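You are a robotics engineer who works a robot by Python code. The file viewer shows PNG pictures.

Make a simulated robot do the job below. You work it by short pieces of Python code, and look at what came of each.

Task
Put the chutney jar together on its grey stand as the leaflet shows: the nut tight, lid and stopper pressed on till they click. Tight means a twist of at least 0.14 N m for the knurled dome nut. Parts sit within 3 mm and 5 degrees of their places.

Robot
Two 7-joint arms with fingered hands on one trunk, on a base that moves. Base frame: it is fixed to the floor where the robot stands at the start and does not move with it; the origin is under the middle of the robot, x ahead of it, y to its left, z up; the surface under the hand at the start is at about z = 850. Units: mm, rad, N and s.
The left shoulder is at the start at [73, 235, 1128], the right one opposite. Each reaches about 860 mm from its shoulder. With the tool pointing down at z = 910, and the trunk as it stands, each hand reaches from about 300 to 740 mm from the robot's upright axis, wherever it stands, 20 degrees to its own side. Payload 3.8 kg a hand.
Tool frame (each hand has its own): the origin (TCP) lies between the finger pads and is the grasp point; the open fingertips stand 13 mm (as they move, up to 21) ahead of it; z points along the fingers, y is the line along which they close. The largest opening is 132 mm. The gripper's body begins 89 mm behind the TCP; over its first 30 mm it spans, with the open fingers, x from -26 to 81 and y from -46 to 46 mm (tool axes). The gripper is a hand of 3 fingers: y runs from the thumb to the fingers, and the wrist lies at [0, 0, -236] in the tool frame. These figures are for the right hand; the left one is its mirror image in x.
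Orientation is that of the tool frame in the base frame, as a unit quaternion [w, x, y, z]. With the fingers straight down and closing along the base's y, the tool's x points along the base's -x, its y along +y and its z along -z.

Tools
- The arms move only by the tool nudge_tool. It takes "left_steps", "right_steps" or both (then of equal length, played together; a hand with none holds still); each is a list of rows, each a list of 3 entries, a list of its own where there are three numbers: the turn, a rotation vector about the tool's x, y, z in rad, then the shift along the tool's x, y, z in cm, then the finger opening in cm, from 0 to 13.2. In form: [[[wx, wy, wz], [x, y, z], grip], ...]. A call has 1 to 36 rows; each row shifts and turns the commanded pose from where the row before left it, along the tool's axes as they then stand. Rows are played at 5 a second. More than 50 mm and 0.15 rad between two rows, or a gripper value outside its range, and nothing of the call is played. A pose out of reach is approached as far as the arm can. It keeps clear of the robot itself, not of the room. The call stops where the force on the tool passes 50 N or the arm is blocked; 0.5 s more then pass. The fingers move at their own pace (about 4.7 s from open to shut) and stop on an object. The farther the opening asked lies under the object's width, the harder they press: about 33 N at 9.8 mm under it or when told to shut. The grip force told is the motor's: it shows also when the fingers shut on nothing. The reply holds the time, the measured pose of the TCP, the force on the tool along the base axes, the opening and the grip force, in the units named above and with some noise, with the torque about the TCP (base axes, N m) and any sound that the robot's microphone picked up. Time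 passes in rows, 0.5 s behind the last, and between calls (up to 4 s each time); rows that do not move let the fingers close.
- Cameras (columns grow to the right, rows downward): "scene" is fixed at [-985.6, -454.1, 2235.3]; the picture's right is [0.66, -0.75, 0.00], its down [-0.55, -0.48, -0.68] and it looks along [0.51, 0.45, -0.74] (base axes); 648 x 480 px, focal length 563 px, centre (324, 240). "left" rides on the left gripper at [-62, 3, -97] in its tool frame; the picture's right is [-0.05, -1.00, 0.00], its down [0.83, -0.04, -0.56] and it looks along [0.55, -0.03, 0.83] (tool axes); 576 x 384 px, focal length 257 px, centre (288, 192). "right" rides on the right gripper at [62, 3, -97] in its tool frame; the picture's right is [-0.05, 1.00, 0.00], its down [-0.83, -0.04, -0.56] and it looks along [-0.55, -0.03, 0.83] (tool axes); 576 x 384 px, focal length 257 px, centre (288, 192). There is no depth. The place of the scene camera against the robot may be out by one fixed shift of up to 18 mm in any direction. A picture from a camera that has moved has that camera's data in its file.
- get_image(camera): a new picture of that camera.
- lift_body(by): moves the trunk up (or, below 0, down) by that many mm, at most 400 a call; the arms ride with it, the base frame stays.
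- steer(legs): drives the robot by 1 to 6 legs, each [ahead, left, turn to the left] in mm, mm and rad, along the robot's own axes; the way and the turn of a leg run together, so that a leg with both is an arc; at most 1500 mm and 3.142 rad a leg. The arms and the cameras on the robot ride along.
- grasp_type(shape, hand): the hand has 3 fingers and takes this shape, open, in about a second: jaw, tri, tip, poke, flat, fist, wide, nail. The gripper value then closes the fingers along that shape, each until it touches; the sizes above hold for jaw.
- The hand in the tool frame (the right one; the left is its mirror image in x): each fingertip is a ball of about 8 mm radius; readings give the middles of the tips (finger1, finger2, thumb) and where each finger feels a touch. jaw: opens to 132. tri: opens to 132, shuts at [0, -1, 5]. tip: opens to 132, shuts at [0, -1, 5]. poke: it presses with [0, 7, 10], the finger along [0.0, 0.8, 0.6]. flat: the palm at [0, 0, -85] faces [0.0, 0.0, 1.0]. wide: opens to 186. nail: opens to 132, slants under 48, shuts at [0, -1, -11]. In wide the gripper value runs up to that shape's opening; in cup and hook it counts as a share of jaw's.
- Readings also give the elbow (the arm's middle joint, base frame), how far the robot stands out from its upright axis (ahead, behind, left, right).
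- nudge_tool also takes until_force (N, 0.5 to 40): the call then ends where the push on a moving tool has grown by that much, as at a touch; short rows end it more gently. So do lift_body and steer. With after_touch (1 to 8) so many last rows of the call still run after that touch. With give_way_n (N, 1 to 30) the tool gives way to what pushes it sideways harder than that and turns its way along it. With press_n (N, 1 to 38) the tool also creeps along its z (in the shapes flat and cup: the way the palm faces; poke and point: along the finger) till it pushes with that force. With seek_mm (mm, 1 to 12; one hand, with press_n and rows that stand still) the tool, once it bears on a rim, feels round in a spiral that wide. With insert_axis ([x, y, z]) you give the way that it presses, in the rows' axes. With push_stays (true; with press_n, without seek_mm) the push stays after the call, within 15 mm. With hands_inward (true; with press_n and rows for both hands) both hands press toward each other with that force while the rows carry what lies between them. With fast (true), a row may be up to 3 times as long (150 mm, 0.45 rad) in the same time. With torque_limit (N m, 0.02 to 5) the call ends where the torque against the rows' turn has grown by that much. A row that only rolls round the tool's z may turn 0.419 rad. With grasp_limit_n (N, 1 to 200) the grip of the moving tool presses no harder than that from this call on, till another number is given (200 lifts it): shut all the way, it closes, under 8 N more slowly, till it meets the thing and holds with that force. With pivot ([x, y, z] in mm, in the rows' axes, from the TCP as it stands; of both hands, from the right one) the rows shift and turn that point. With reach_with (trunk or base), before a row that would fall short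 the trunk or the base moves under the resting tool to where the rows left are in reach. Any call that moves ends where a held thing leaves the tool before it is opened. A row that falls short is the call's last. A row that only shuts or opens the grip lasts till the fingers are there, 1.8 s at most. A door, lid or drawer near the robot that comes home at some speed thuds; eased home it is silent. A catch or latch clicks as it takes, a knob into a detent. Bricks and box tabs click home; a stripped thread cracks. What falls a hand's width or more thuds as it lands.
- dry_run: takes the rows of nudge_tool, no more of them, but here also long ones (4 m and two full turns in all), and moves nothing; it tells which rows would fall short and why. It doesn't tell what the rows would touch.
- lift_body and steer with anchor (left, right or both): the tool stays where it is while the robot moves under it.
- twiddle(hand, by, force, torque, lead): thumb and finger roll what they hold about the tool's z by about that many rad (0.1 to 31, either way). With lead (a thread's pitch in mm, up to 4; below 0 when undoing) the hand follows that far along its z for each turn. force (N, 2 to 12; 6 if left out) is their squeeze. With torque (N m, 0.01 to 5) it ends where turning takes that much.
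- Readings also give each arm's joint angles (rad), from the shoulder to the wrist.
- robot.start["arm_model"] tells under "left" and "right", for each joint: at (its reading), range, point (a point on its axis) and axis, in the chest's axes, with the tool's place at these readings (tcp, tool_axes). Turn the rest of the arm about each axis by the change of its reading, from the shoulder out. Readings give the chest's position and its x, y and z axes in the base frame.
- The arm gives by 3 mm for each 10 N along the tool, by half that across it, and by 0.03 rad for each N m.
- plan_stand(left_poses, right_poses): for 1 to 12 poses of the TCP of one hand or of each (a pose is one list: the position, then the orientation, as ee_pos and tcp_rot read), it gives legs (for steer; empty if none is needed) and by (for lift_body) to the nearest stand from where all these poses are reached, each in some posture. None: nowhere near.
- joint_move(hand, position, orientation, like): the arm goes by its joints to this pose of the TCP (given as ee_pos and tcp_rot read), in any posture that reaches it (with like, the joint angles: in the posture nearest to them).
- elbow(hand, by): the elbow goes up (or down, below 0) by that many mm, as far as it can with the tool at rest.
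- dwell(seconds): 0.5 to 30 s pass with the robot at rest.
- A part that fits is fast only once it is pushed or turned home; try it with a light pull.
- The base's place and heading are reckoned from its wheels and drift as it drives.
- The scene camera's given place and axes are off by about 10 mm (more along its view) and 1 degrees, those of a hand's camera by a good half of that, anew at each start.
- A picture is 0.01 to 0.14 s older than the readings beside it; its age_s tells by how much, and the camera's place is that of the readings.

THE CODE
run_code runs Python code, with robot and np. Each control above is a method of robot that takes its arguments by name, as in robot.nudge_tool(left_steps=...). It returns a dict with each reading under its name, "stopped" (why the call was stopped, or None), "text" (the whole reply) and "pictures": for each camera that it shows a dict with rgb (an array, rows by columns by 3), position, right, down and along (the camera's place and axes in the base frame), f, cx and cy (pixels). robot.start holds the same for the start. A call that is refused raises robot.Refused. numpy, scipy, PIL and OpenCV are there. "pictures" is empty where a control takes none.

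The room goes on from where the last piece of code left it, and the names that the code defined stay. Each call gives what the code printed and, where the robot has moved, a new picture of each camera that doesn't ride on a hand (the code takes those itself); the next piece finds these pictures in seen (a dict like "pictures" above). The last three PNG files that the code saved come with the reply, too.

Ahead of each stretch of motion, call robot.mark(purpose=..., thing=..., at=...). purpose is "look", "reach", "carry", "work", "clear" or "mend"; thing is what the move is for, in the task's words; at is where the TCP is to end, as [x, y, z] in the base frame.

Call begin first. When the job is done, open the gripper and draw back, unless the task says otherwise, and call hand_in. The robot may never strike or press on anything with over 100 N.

Request:
begin()

```text
The code runs in /workdir/runs/start0.
time_s: 0.0
left_ee_pos: [489.9, 238.7, 1069.2]
left_tcp_rot: [0.0, -0.001, 1.0, 0.0]
left_contact_force: [-0.2, 0.4, -0.5]
left_ft_torque: [0.01, 0.02, -0.01]
left_width: 131.8
left_grasp_force: 0.2
left_shape: jaw
left_fingertips: [[-12.1, 73.9, 5.0], [12.2, 74.5, 4.9], [-0.3, -75.1, 4.6]]
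left_joint angles: [1.922, 1.262, -1.009, 1.7, -1.307, 1.899, -0.621]
left_elbow: [306.6, 448.8, 1204.0]
right_ee_pos: [475.2, -179.5, 1143.7]
right_tcp_rot: [0.0, 0.0, 1.0, 0.0]
right_contact_force: [0.0, 0.3, -1.1]
right_ft_torque: [-0.02, 0.01, -0.01]
right_width: 132.2
right_grasp_force: 0.0
right_shape: jaw
right_fingertips: [[12.0, 74.6, 4.1], [-11.7, 73.6, 5.5], [-0.2, -75.5, 4.1]]
right_joint angles: [2.126, 1.117, -1.019, 1.599, 1.932, -2.011, -0.483]
right_elbow: [328.7, -403.5, 1242.3]
trunk travel left (down, up): [-416.0, 66.0]
robot x, y, heading: [3.7, -2.1, -0.001]
stands out: [578.0, 280.0, 519.0, 474.0]
chest position: [28.2, -1.1, 1117.2]
chest axes: [[0.9302, 0.0, -0.367], [0.0, 1.0, 0.0], [0.367, 0.0, 0.9302]]
at 0 s; pictures: scene
```

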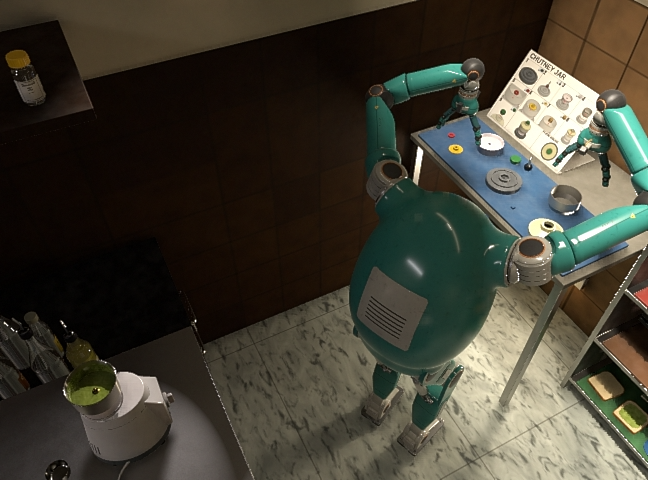

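```python
from PIL import Image
import cv2
print(robot.start.keys())
for c in ['scene','left','right']:
    r=robot.get_image(camera=c)
    p=r['pictures'][c]
    print(c,{k:v for k,v in p.items() if k!='rgb'})
    im=Image.fromarray(p['rgb'])
    if c=='scene':
        im=im.crop((400,30,648,290)).resize((248*5,260*5),Image.LANCZOS)
    else: im=im.resize((1152,768),Image.LANCZOS)
    im.save(c+'.png')
print(robot.start['arm_model'])
```

```text
dict_keys(['stopped', 'text', 'time_s', 'left_ee_pos', 'left_tcp_rot', 'left_contact_force', 'left_ft_torque', 'left_width', 'left_grasp_force', 'left_shape', 'left_fingertips', 'left_joint angles', 'left_elbow', 'right_ee_pos', 'right_tcp_rot', 'right_contact_force', 'right_ft_torque', 'right_width', 'right_grasp_force', 'right_shape', 'right_fingertips', 'right_joint angles', 'right_elbow', 'trunk travel left (down, up)', 'robot x, y, heading', 'stands out', 'chest position', 'chest axes', 'pictures', 'arm_model'])
scene {'position': array([-985.6, -454.1, 2235.3]), 'right': array([ 0.6582, -0.7529,  0.    ]), 'down': array([-0.5545, -0.4847, -0.6765]), 'along': array([ 0.5093,  0.4452, -0.7365]), 'f': 563.0, 'cx': 324.0, 'cy': 240.0, 'age_s': 0.048}
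left {'position': array([ 552.1,  243. , 1169.2]), 'right': array([ 5.260e-02, -9.986e-01,  3.000e-04]), 'down': array([-0.8304, -0.0435,  0.5554]), 'along': array([-0.5546, -0.0295, -0.8316]), 'f': 257.4, 'cx': 288.0, 'cy': 192.0, 'age_s': 0.026}
right {'position': array([ 412.6, -175.9, 1243.4]), 'right': array([ 5.340e-02,  9.985e-01, -9.000e-04]), 'down': array([ 0.8308, -0.044 ,  0.555 ]), 'along': array([ 0.5541, -0.0304, -0.8319]), 'f': 257.4, 'cx': 288.0, 'cy': 192.0, 'age_s': 0.025}
{'left': {'at': [1.92231, 1.26135, -1.0095, 1.6996, -1.3069, 1.89874, -0.62186], 'range': [[-1.15192, 2.96706], [-0.40143, 2.56563], [-2.56563, 2.56563], [0.03491, 2.51327], [-2.86234, 2.86234], [-2.00713, 2.00713], [-3.00197, 3.00197]], 'point': [[20.0, 173.9, 0.0], [39.2, 234.8, 26.2], [91.1, 304.9, 67.8], [226.3, 448.4, 181.7], [281.5, 393.9, 244.3], [361.5, 238.3, 346.0], [381.7, 238.3, 294.8]], 'axis': [[0.0, -0.9553, -0.2955], [-0.3443, -0.2775, 0.8969], [-0.5374, -0.7251, -0.4306], [0.7013, -0.1006, -0.7057], [-0.3955, 0.7688, -0.5026], [0.7555, 0.5835, 0.2979], [-0.3671, 0.0003, 0.9302]], 'slides': [False, False, False, False, False, False, False], 'tcp': [448.3, 238.3, 126.2], 'tool_axes': [[-0.9302, -0.0011, -0.3671], [-0.0009, 1.0, -0.0007], [0.3671, -0.0003, -0.9302]]}, 'right': {'at': [2.12546, 1.11649, -1.01892, 1.59872, 1.93156, -2.0101, -0.48293], 'range': [[-1.15192, 2.96706], [-0.40143, 2.56563], [-2.56563, 2.56563], [0.03491, 2.51327], [-2.86234, 2.86234], [-2.00713, 2.00713], [-3.00197, 3.00197]], 'point': [[20.0, -173.9, 0.0], [37.3, -233.7, 29.7], [93.6, -290.7, 83.9], [232.4, -400.6, 227.0], [272.2, -341.0, 296.4], [319.8, -178.8, 407.7], [340.0, -178.8, 356.5]], 'axis': [[0.0, -0.9553, 0.2955], [0.5267, -0.2512, -0.8121], [0.5821, -0.5897, 0.5599], [-0.7733, -0.1886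, 0.6053], [0.235, 0.8015, 0.5499], [0.8239, -0.4644, 0.3248], [0.3669, 0.0001, -0.9303]], 'slides': [False, False, False, False, False, False, False], 'tcp': [406.5, -178.8, 187.8], 'tool_axes': [[-0.9303, 0.0, -0.3669], [0.0, 1.0, 0.0001], [0.3669, 0.0001, -0.9303]]}}
at 0 s; pictures: scene.png, left.png, right.png
```

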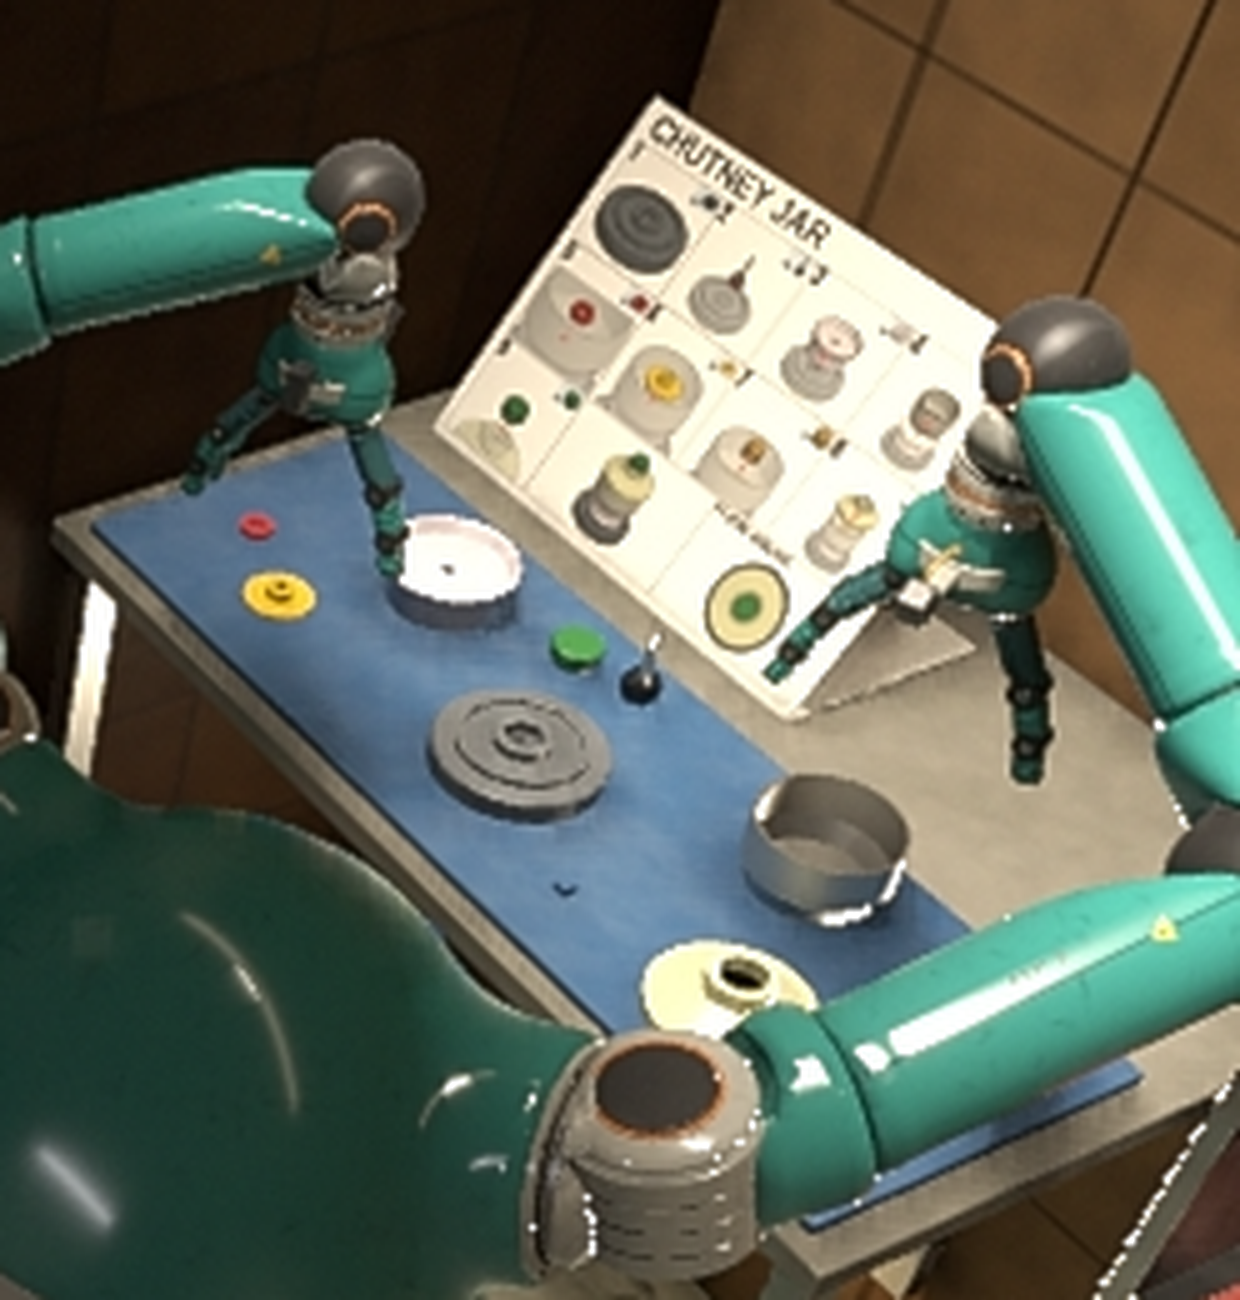

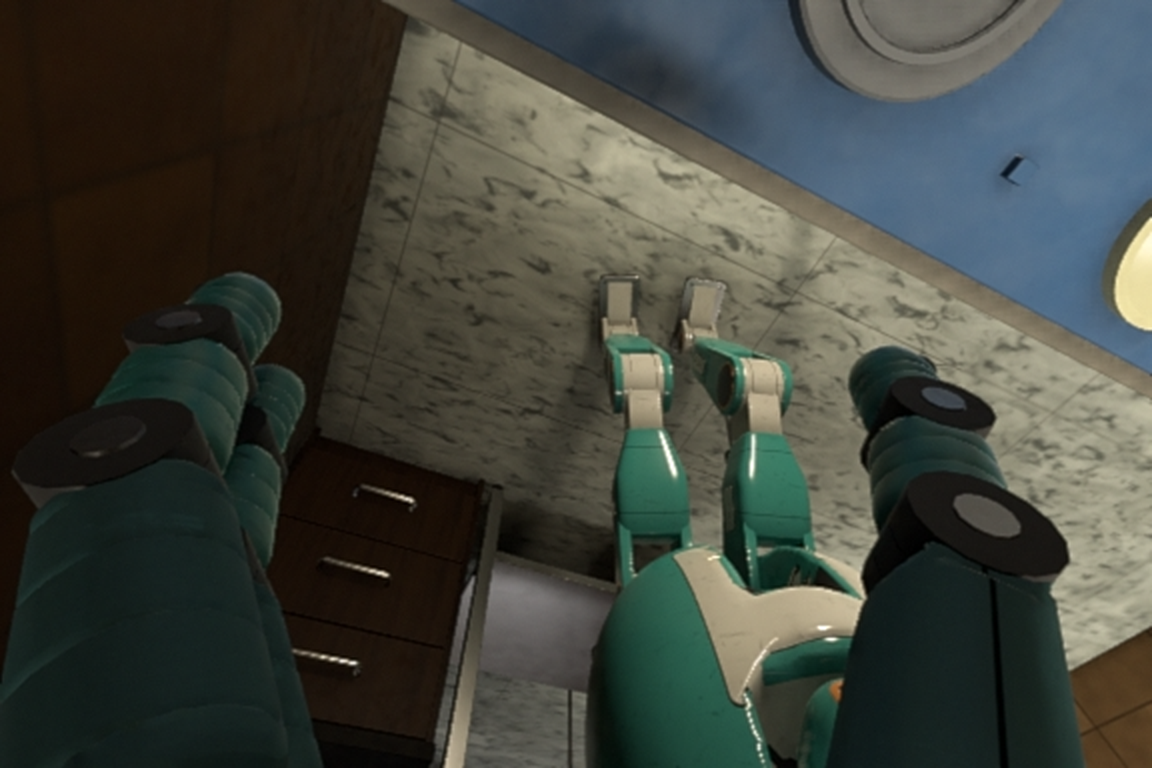

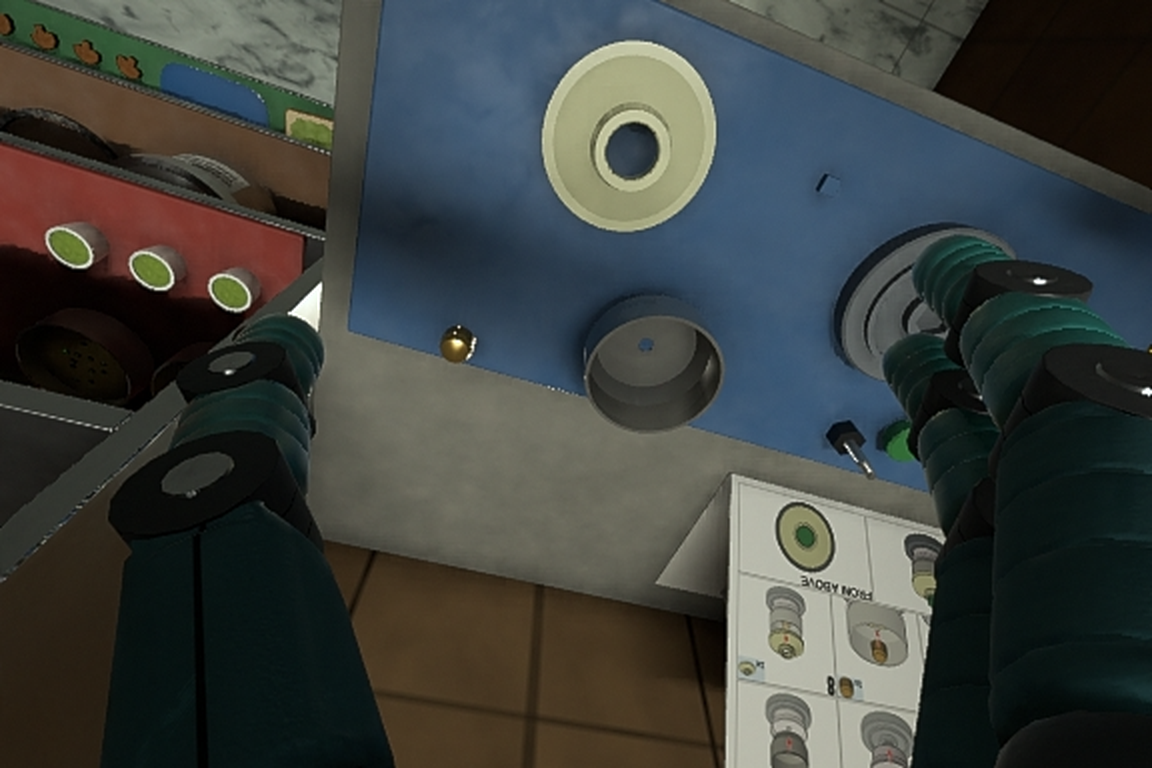

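```python
from scipy.spatial.transform import Rotation as Rot
def grab(c,n=1):
    ps=[robot.get_image(camera=c)['pictures'][c] for _ in range(n)]
    p=dict(ps[-1]); p['rgb']=np.mean([q['rgb'].astype(float) for q in ps],0).round().astype(np.uint8)
    for k in ['position','right','down','along']: p[k]=np.mean([q[k] for q in ps],0)
    return p
def ray(p,u,v):
    d=p['along']+p['right']*(u-p['cx'])/p['f']+p['down']*(v-p['cy'])/p['f']
    return d/np.linalg.norm(d)
def hit(p,u,v,z):
    d=ray(p,u,v); return p['position']+d*(z-p['position'][2])/d[2]
def proj(p,X):
    X=np.asarray(X,float)-p['position']
    return np.stack([p['cx']+p['f']*(X@p['right'])/(X@p['along']),p['cy']+p['f']*(X@p['down'])/(X@p['along'])],-1)
def crop(p,box,s,name,rot=0):
    im=Image.fromarray(p['rgb'] if isinstance(p,dict) else p).crop(box); im=im.resize((im.width*s,im.height*s),Image.BICUBIC)
    if rot: im=im.rotate(rot,expand=True)
    im.save(name)
S0=grab('scene',10); R0=grab('right',10); L0=grab('left',10)
crop(S0,(480,40,620,180),9,'a.png')
crop(R0,(350,225,480,384),7,'b.png',180)
crop(R0,(200,0,520,260),4,'c.png')
for n,(u,v) in dict(red=(257,527),yellow=(279,597),white=(455,590),green=(579,652),spindle=(641,688),stand=(520,755),cube=(566,886),bowl=(826,875),lid=(730,995)).items():
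    print(n,hit(S0,400+u/5,30+v/5,855).round())
for n,(u,v) in dict(lid=(630,135),bowl=(646,345),nut=(458,342),spindle=(845,437),green=(897,440),cube=(828,184),stand=(925,305)).items():
    print(n,hit(R0,u/2,v/2,855).round())
print(hit(L0,1020/2,170/2,855))
```

```text
red [735. 370. 855.]
yellow [670. 309. 855.]
white [768. 210. 855.]
green [763. 100. 855.]
spindle [756.  44. 855.]
stand [627.  75. 855.]
cube [525. -18. 855.]
bowl [ 656. -150.  855.]
lid [ 502. -153.  855.]
lid [ 468. -142.  855.]
bowl [ 634. -128.  855.]
nut [ 623. -289.  855.]
spindle [747.  68. 855.]
green [754. 120. 855.]
cube [508.   0. 855.]
stand [608. 101. 855.]
[503.57745578 -15.13546175 855.        ]
at 0 s; pictures: a.png, b.png, c.png
```

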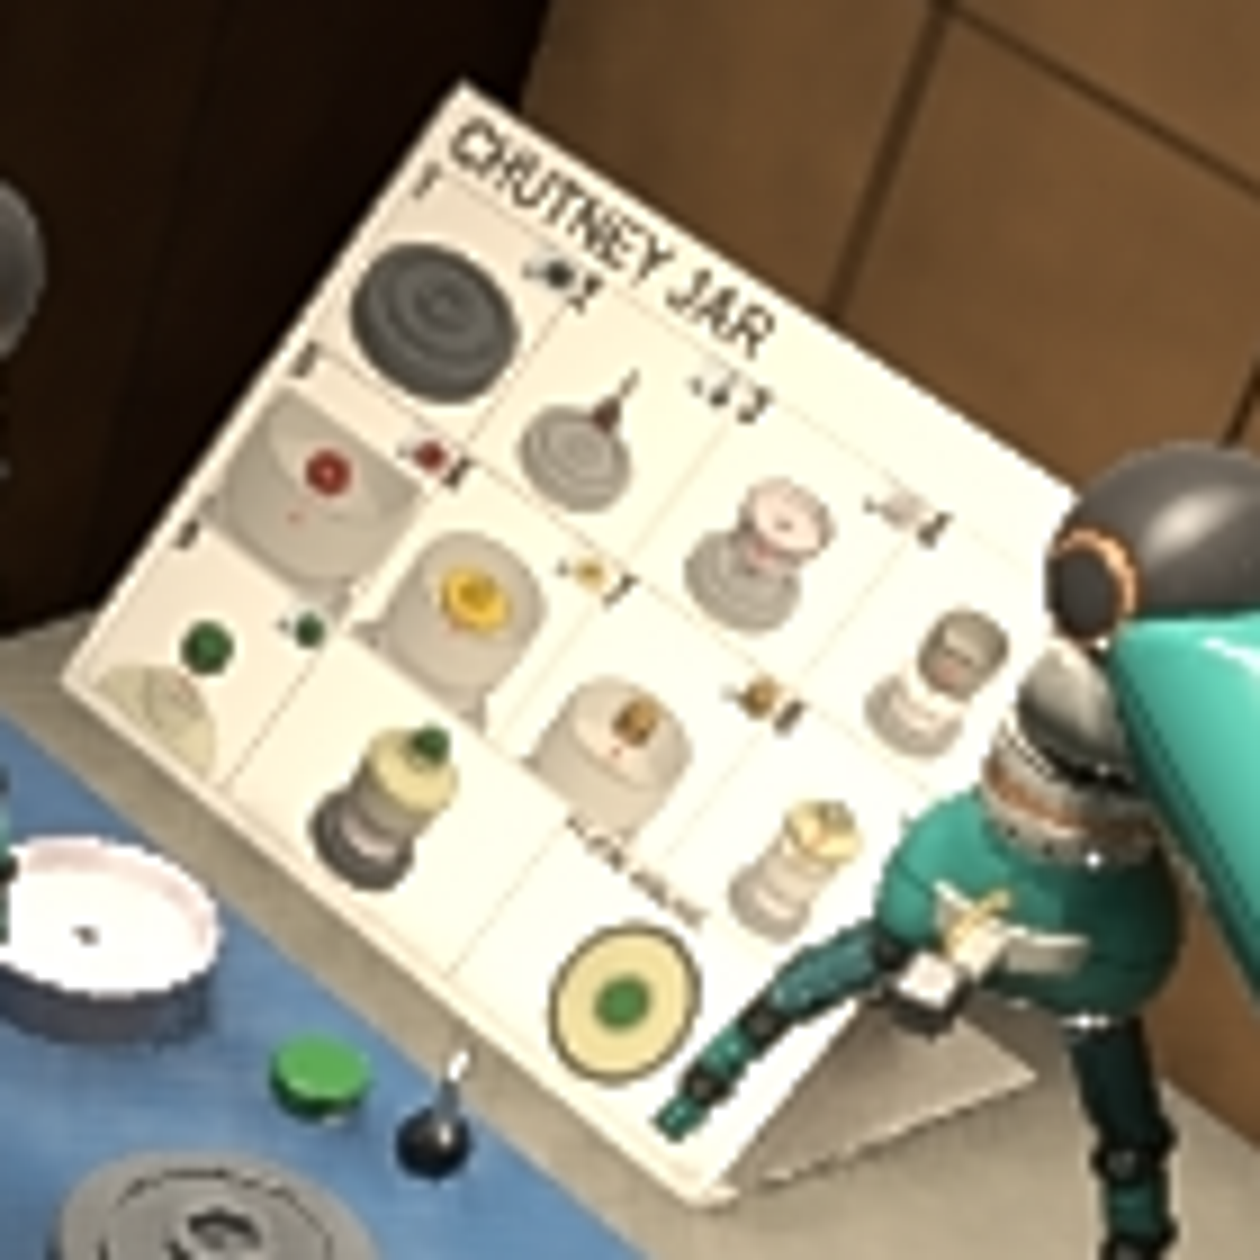

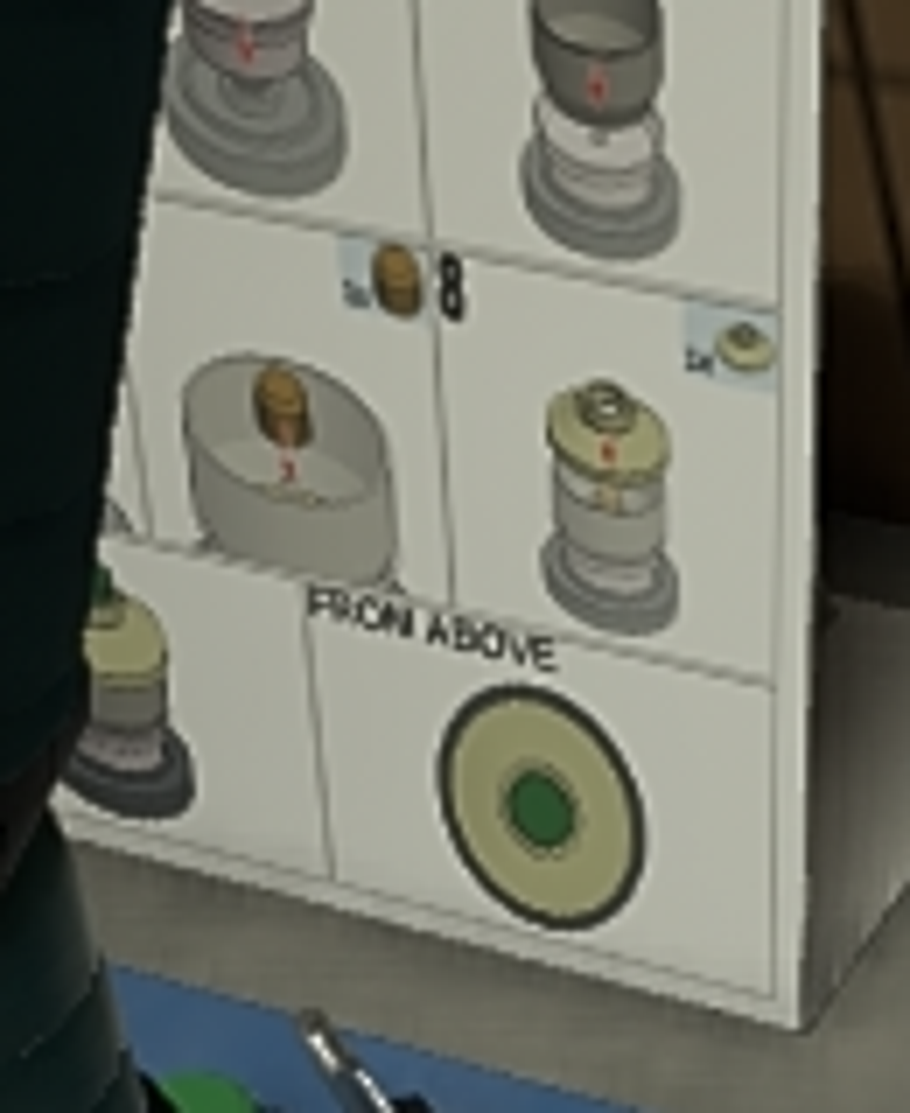

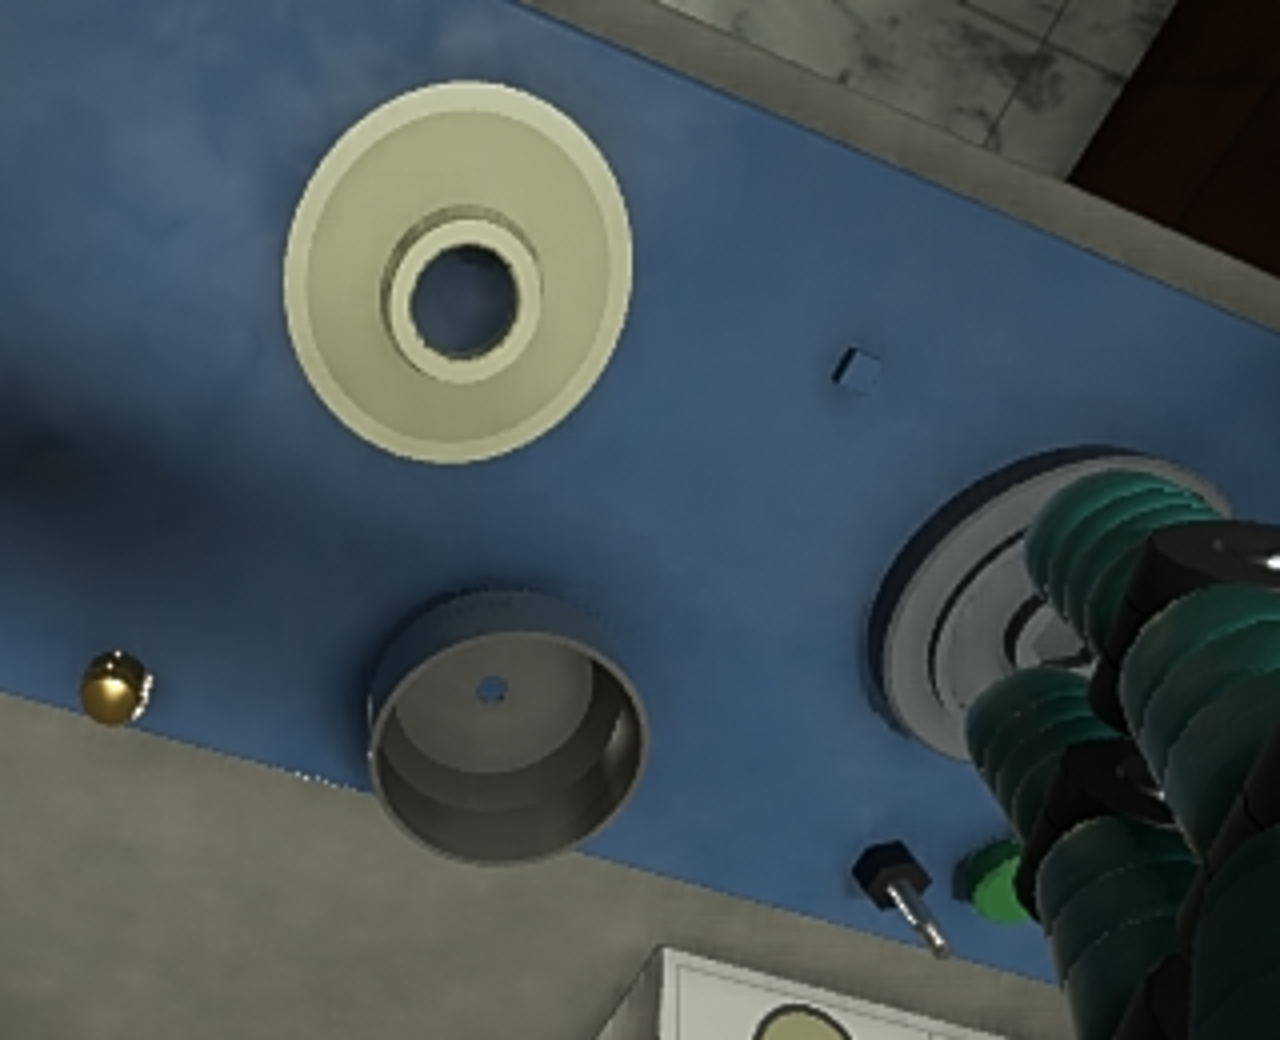

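```python
for uv in [(725,0),(1150,185),(668,0),(1150,213),(381,0),(349,330),(925,490),(733,474),(940,528),(655,582)]:
    print('R',uv,hit(R0,uv[0]/2,uv[1]/2,850).round())
for uv in [(382,0),(1150,398)]:
    print('L',uv,hit(L0,uv[0]/2,uv[1]/2,850).round())
for uv in [(55,522),(820,1280),(92,523),(808,1228),(1140,1075),(436,430),(795,718)]:
    print('S',uv,hit(S0,400+uv[0]/5,30+uv[1]/5,850).round())
q=[0,0,1,0]
r=robot.plan_stand(left_poses=[[715,390,865]+q,[750,230,880]+q,[650,325,870]+q,[605,92,1000]+q,[605,92,880]+q],right_poses=[[747,65,880]+q,[623,-289,870]+q,[634,-128,880]+q,[468,-142,880]+q,[605,92,1000]+q,[605,92,880]+q,[754,120,870]+q])
print(r['text'])
```

```text
R (725, 0) [397. -84. 850.]
R (1150, 185) [522. 237. 850.]
R (668, 0) [ 395. -119.  850.]
R (1150, 213) [543. 249. 850.]
R (381, 0) [ 385. -295.  850.]
R (349, 330) [ 609. -382.  850.]
R (925, 490) [830. 173. 850.]
R (733, 474) [796. -33. 850.]
R (940, 528) [891. 209. 850.]
R (655, 582) [ 973. -109.  850.]
L (382, 0) [564. 340. 850.]
L (1150, 398) [ 349. -204.  850.]
S (55, 522) [639. 500. 850.]
S (820, 1280) [ 317. -306.  850.]
S (92, 523) [658. 477. 850.]
S (808, 1228) [ 351. -282.  850.]
S (1140, 1075) [ 618. -390.  850.]
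S (436, 430) [953. 333. 850.]
S (795, 718) [806. -57. 850.]
legs: [[225.0, 150.0, 0.0]]
by: -200.0
at 0 s; pictures: scene
```

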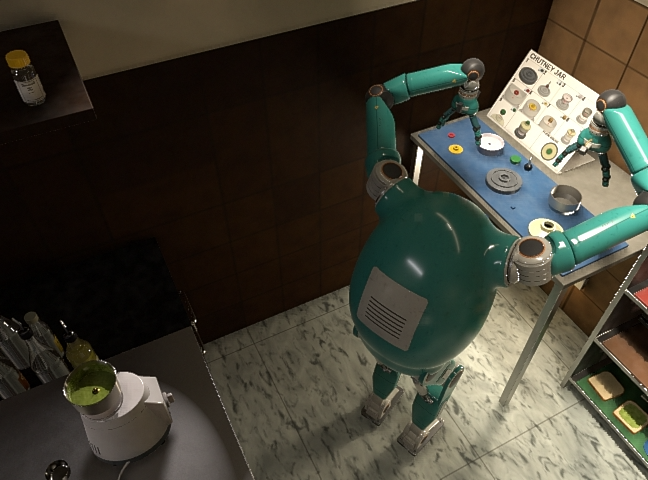

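```python
th=-0.375
nv=np.array([np.cos(th),np.sin(th),0]); tv=np.array([-np.sin(th),np.cos(th),0])
def nt(X): return np.array([X@nv,X@tv,X[2]]).round()
for uv in [(405,20),(320,420),(490,560)]:
    print('L',uv,nt(hit(L0,uv[0]/2,uv[1]/2,0)))
for uv in [(205,345),(350,287),(502,402),(568,380),(640,470),(400,445),(370,420)]:
    print('S',uv,nt(hit(S0,*uv,0)))
print(robot.start['text'])
help(robot.nudge_tool)
print([a for a in dir(robot) if not a.startswith('_')])
```

```text
L (405, 20) [322. 729.   0.]
L (320, 420) [-702.  720.    0.]
L (490, 560) [-1093.    71.     0.]
S (205, 345) [-595.  709.    0.]
S (350, 287) [161. 696.   0.]
S (502, 402) [ 436. -142.    0.]
S (568, 380) [ 760. -193.    0.]
S (640, 470) [ 730. -617.    0.]
S (400, 445) [ -51. -100.    0.]
S (370, 420) [-105.   47.    0.]
time_s: 0.0
left_ee_pos: [489.9, 238.7, 1069.2]
left_tcp_rot: [0.0, -0.001, 1.0, 0.0]
left_contact_force: [-0.2, 0.4, -0.5]
left_ft_torque: [0.01, 0.02, -0.01]
left_width: 131.8
left_grasp_force: 0.2
left_shape: jaw
left_fingertips: [[-12.1, 73.9, 5.0], [12.2, 74.5, 4.9], [-0.3, -75.1, 4.6]]
left_joint angles: [1.922, 1.262, -1.009, 1.7, -1.307, 1.899, -0.621]
left_elbow: [306.6, 448.8, 1204.0]
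right_ee_pos: [475.2, -179.5, 1143.7]
right_tcp_rot: [0.0, 0.0, 1.0, 0.0]
right_contact_force: [0.0, 0.3, -1.1]
right_ft_torque: [-0.02, 0.01, -0.01]
right_width: 132.2
right_grasp_force: 0.0
right_shape: jaw
right_fingertips: [[12.0, 74.6, 4.1], [-11.7, 73.6, 5.5], [-0.2, -75.5, 4.1]]
right_joint angles: [2.126, 1.117, -1.019, 1.599, 1.932, -2.011, -0.483]
right_elbow: [328.7, -403.5, 1242.3]
trunk travel left (down, up): [-416.0, 66.0]
robot x, y, heading: [3.7, -2.1, -0.001]
stands out: [578.0, 280.0, 519.0, 474.0]
chest position: [28.2, -1.1, 1117.2]
chest axes: [[0.9302, 0.0, -0.367], [0.0, 1.0, 0.0], [0.367, 0.0, 0.9302]]
Help on function call in module __main__:

call(**given)

['Refused', 'start']
at 0 s; pictures: none, as the robot has not moved
```

```python
def Rdown(yaw):  # tool down, yaw about base z from start orientation
    return Rot.from_euler('z',yaw)*Rot.from_quat([0,1,0,0])
def wq(R):
    x,y,z,w=R.as_quat(); return [w,x,y,z]
def qR(q): return Rot.from_quat([q[1],q[2],q[3],q[0]])
for dx in [100,120,140,160,180]:
    L=[[715-dx,390,865],[750-dx,230,880],[650-dx,325,870],[605-dx,92,1030],[605-dx,92,880],[747-dx,62,875],[754-dx,118,870],[754-dx,118,1000]]
    Rr=[[623-dx,-289,870],[634-dx,-128,880],[468-dx,-142,880],[468-dx,-142,1000],[605-dx,92,1030],[605-dx,92,900]]
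    a=robot.plan_stand(left_poses=[p+q for p in L]); b=robot.plan_stand(right_poses=[p+q for p in Rr])
    print(dx,a['text'].replace('\n',' '),'|',b['text'].replace('\n',' '))
r=robot.dry_run(left_steps=[[[0,0,0],[-8,-15,10],6]])
print(r)
```

```text
100 legs: [[150.0, 0.0, 0.0]] by: 0.0 | legs: [[0.0, 0.0, 0.262]] by: 0.0
120 legs: [[75.0, -75.0, 0.0]] by: 0.0 | legs: [[0.0, 75.0, 0.0]] by: 0.0
140 legs: [[75.0, 0.0, 0.0]] by: 0.0 | legs: [[0.0, 75.0, 0.0]] by: 0.0
160 legs: [[75.0, 0.0, 0.0]] by: 0.0 | legs: [] by: 0.0
180 legs: [[75.0, 0.0, 0.0]] by: 0.0 | legs: [[0.0, 75.0, 0.0]] by: 0.0
{'stopped': None, 'text': 'every row is in reach\nleft fingertips at the last pose, as now bent (base frame): [[583.0, 162.0, 966.0], [559.0, 162.0, 966.0], [571.0, 13.0, 967.0]]', 'every row is in reach': '', 'left fingertips at the last pose, as now bent (base frame)': [[583.0, 162.0, 966.0], [559.0, 162.0, 966.0], [571.0, 13.0, 967.0]], 'pictures': {}}
at 0 s; pictures: scene
```

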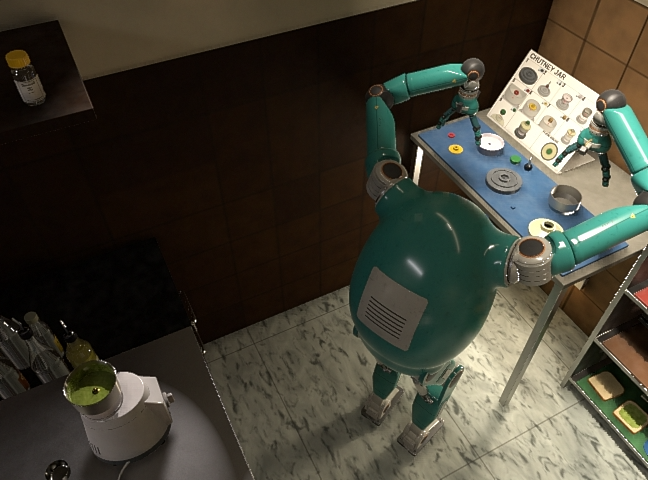

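```python
from scipy.optimize import least_squares
AM=robot.start['arm_model']
def fk(h,qs,cp,cax):
    m=AM[h]; Rm=np.eye(3); t=np.zeros(3); pts=[]
    for i in range(7):
        p=np.array(m['point'][i]); a=np.array(m['axis'][i])
        pts.append(Rm@p+t)
        Ri=Rot.from_rotvec(a/np.linalg.norm(a)*(qs[i]-m['at'][i])).as_matrix()
        t=t+Rm@(p-Ri@p); Rm=Rm@Ri
    C=np.array(cax).T
    tcp=C@(Rm@np.array(m['tcp'])+t)+cp
    Rt=C@Rm@np.array(m['tool_axes']).T
    return tcp,Rt,[C@p+cp for p in pts]
st=robot.start
cp0=np.array(st['chest position']); ca0=st['chest axes']
print(fk('left',st['left_joint angles'],cp0,ca0))
def dry(h,P,R):
    p0=np.array(st[h+'_ee_pos']); R0_=qR(st[h+'_tcp_rot'])
    row=[list((R0_.inv()*R).as_rotvec()),list(R0_.inv().apply(np.array(P)-p0)/10),6]
    return robot.dry_run(**{h+'_steps':[row]})['text'].split('\n')[0]
for dx in [140,170,200]:
    print(dx)
    for P in [[715-dx,390,865],[715-dx,390,980],[750-dx,230,880],[750-dx,230,980],[650-dx,325,870],[605-dx,92,1030],[605-dx,92,880],[747-dx,62,875],[747-dx,62,975],[754-dx,118,870],[754-dx,118,1000]]:
        print(' L',P,dry('left',P,Rdown(0)))
    for P in [[623-dx,-289,870],[634-dx,-128,880],[468-dx,-142,880],[468-dx,-142,1000],[605-dx,92,1030],[605-dx,92,900],[747-dx,62,875],[754-dx,118,870]]:
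        print(' R',P,dry('right',P,Rdown(0)))
```

```text
(array([ 491.44672403,  237.45480139, 1070.1354533 ]), array([[-9.99995806e-01, -2.22873158e-03,  3.05357782e-04],
       [-2.23472028e-03,  9.99998149e-01, -1.65512376e-04],
       [-3.05317322e-04, -1.86935798e-04, -9.99997729e-01]]), [array([  46.804,  172.8  , 1109.86 ]), array([  74.2791803 ,  233.70175899, 1127.17875059]), array([ 137.77627309,  303.84606173, 1146.82318688]), array([ 305.23942176,  447.46421256, 1203.15438892]), array([ 379.56296672,  392.98724712, 1241.15503912]), array([ 491.32185191,  237.42295551, 1306.44899   ]), array([ 491.33317439,  237.43035617, 1251.40935166])])
140
 L [575, 390, 865] every row is in reach
 L [575, 390, 980] every row is in reach
 L [610, 230, 880] every row is in reach
 L [610, 230, 980] every row is in reach
 L [510, 325, 870] every row is in reach
 L [465, 92, 1030] every row is in reach
 L [465, 92, 880] every row is in reach
 L [607, 62, 875] every row is in reach
 L [607, 62, 975] every row is in reach
 L [614, 118, 870] every row is in reach
 L [614, 118, 1000] every row is in reach
 R [483, -289, 870] every row is in reach
 R [494, -128, 880] every row is in reach
 R [328, -142, 880] every row is in reach
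 R [328, -142, 1000] every row is in reach
 R [465, 92, 1030] every row is in reach
 R [465, 92, 900] every row is in reach
 R [607, 62, 875] every row is in reach
 R [614, 118, 870] right hand would fall short: row 1 (row 1: the arm is stretched; short by 36.0 mm and 0.0 rad; no clear posture reaches the last pose from here; it does with the base 100.0 mm ahead and 0.0 to the left; it does with the tool turned by [0.367, -0.367, 0.0] rad about the base axes; with reach_with the robot looks for a place from which the rows are in reach)
170
 L [545, 390, 865] every row is in reach
 L [545, 390, 980] every row is in reach
 L [580, 230, 880] every row is in reach
 L [580, 230, 980] every row is in reach
 L [480, 325, 870] every row is in reach
 L [435, 92, 1030] every row is in reach
 L [435, 92, 880] every row is in reach
 L [577, 62, 875] every row is in reach
 L [577, 62, 975] every row is in reach
 L [584, 118, 870] every row is in reach
 L [584, 118, 1000] every row is in reach
 R [453, -289, 870] every row is in reach
 R [464, -128, 880] every row is in reach
 R [298, -142, 880] every row is in reach
 R [298, -142, 1000] every row is in reach
 R [435, 92, 1030] every row is in reach
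 R [435, 92, 900] every row is in reach
 R [577, 62, 875] every row is in reach
 R [584, 118, 870] every row is in reach
200
 L [515, 390, 865] every row is in reach
 L [515, 390, 980] every row is in reach
 L [550, 230, 880] every row is in reach
 L [550, 230, 980] every row is in reach
 L [450, 325, 870] every row is in reach
 L [405, 92, 1030] every row is in reach
 L [405, 92, 880] every row is in reach
 L [547, 62, 875] every row is in reach
 L [547, 62, 975] every row is in reach
 L [554, 118, 870] every row is in reach
 L [554, 118, 1000] every row is in reach
 R [423, -289, 870] every row is in reach
 R [434, -128, 880] every row is in reach
 R [268, -142, 880] right hand would fall short: row 1 (row 1: joint 4, 6 at its end (1 is at the shoulder); short by 51.0 mm and 0.0 rad; the last pose is in reach with the trunk moved by 50.0 mm; with reach_with the robot looks for a place from which the rows are in reach)
 R [268, -142, 1000] right hand would fall short: row 1 (row 1: joint 4, 6 at its end (1 is at the shoulder); short by 7.0 mm and 0.0 rad; another posture of the arm reaches the last pose; with reach_with the robot looks for a place from which the rows are in reach)
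 R [405, 92, 1030] every row is in reach
 R [405, 92, 900] every row is in reach
 R [547, 62, 875] every row is in reach
 R [554, 118, 870] every row is in reach
at 0 s; pictures: scene
```

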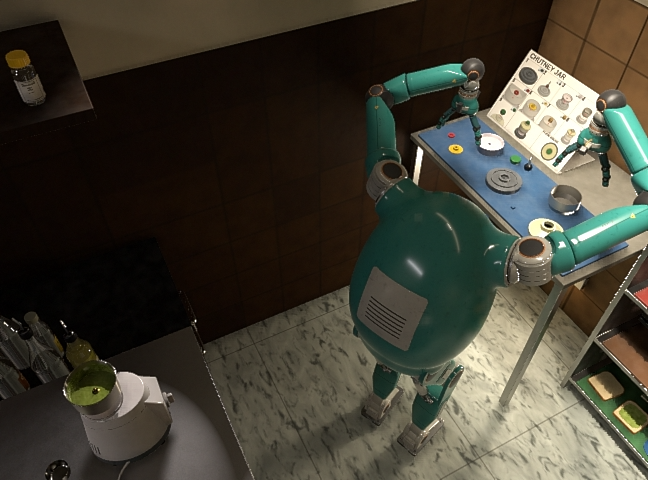

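```python
robot.mark(purpose="reach",thing="chutney jar parts on the table",at=[640,239,1069])
r=robot.steer(legs=[[150,0,0]])
print(r['text']); last=r
S1=grab('scene',6); R1=grab('right',6); L1=grab('left',6)
crop(L1,(0,0,576,384),2,'a.png'); crop(R1,(0,0,576,384),2,'b.png',180)
```

```text
time_s: 2.0
left_ee_pos: [636.4, 238.3, 1071.0]
left_tcp_rot: [0.0, 0.0, 1.0, 0.0]
left_contact_force: [-0.5, 0.1, 0.1]
left_ft_torque: [-0.01, -0.04, -0.01]
left_width: 131.8
left_grasp_force: 0.1
left_shape: jaw
left_fingertips: [[-12.1, 73.9, 5.0], [12.2, 74.5, 4.9], [-0.3, -75.1, 4.6]]
left_joint angles: [1.922, 1.262, -1.009, 1.7, -1.307, 1.899, -0.621]
left_elbow: [448.8, 446.3, 1202.8]
right_ee_pos: [621.3, -178.5, 1144.0]
right_tcp_rot: [0.0, 0.0, 1.0, 0.0]
right_contact_force: [-0.3, 0.1, 0.7]
right_ft_torque: [-0.02, -0.01, 0.03]
right_width: 132.2
right_grasp_force: 0.1
right_shape: jaw
right_fingertips: [[12.0, 74.6, 4.1], [-11.7, 73.6, 5.5], [-0.2, -75.5, 4.1]]
right_joint angles: [2.126, 1.117, -1.019, 1.599, 1.932, -2.011, -0.483]
right_elbow: [476.9, -400.6, 1246.2]
trunk travel left (down, up): [-416.0, 66.0]
robot x, y, heading: [148.0, -5.3, -0.002]
stands out: [577.0, 280.0, 519.0, 474.0]
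chest position: [173.9, -0.7, 1119.1]
chest axes: [[0.9304, -0.0007, -0.3665], [0.0007, 1.0, 0.0], [0.3665, -0.0003, 0.9304]]
at 2 s; pictures: scene, a.png, b.png
```

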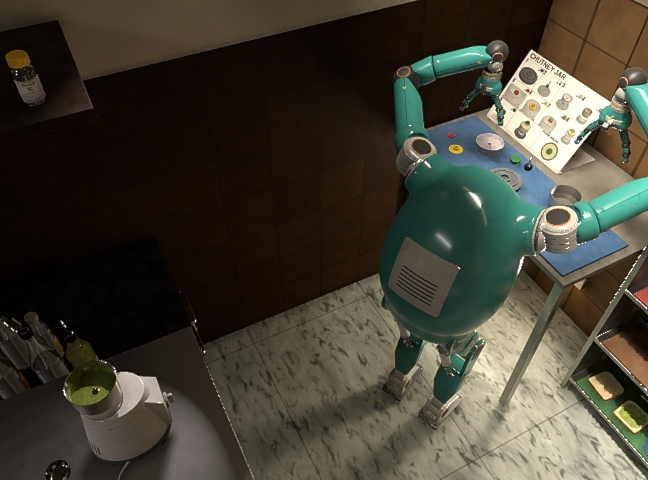

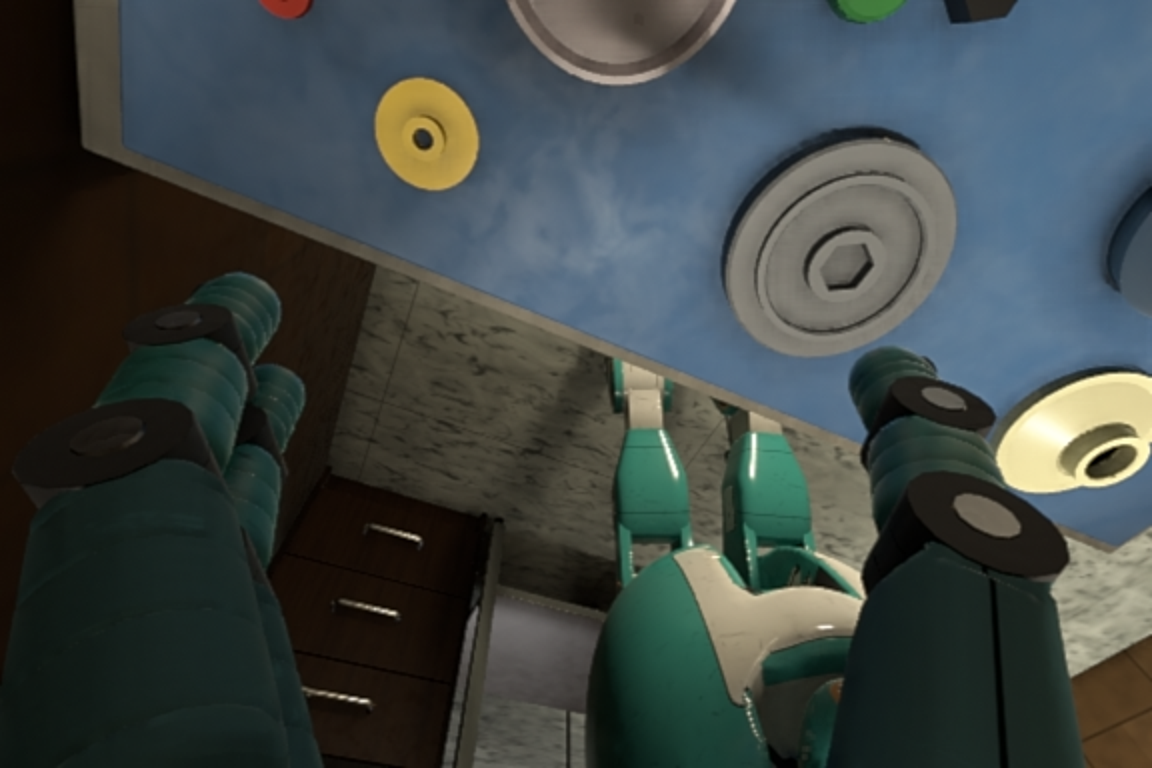

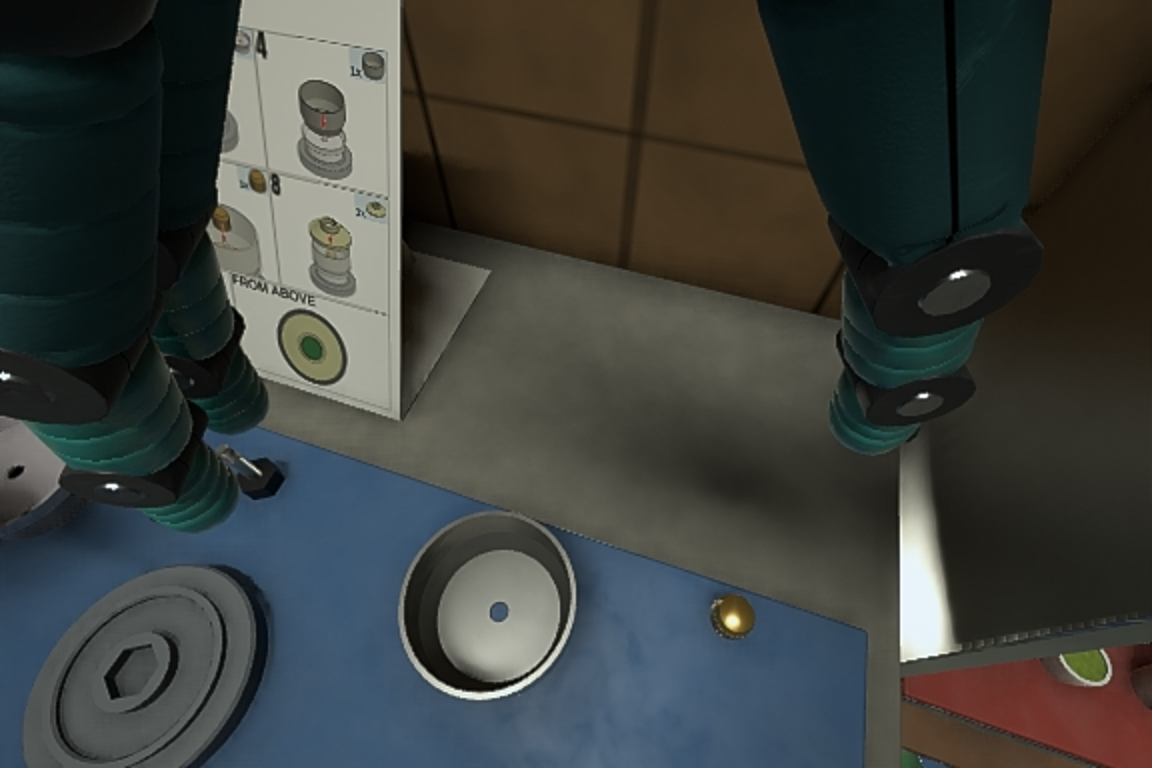

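```python
for i in range(4):
    r=robot.get_image(camera='left'); p=r['pictures']['left']; print(r['text'],p['position'],p['along'],p['right'])
crop(L1,(350,50,490,190),7,'a.png'); crop(R1,(430,0,576,170),7,'b.png'); crop(R0,(400,195,470,250),14,'c.png')
```

```text
taken [ 699.2  243.2 1168.9] [-0.5545 -0.0292 -0.8317] [ 5.270e-02 -9.986e-01 -1.000e-04]
taken [ 699.2  243.2 1168.9] [-0.5545 -0.0292 -0.8317] [ 5.270e-02 -9.986e-01 -1.000e-04]
taken [ 699.2  243.2 1168.9] [-0.5545 -0.0292 -0.8317] [ 5.270e-02 -9.986e-01 -1.000e-04]
taken [ 699.2  243.2 1168.9] [-0.5545 -0.0292 -0.8317] [ 5.270e-02 -9.986e-01 -1.000e-04]
at 2 s; pictures: a.png, b.png, c.png
```

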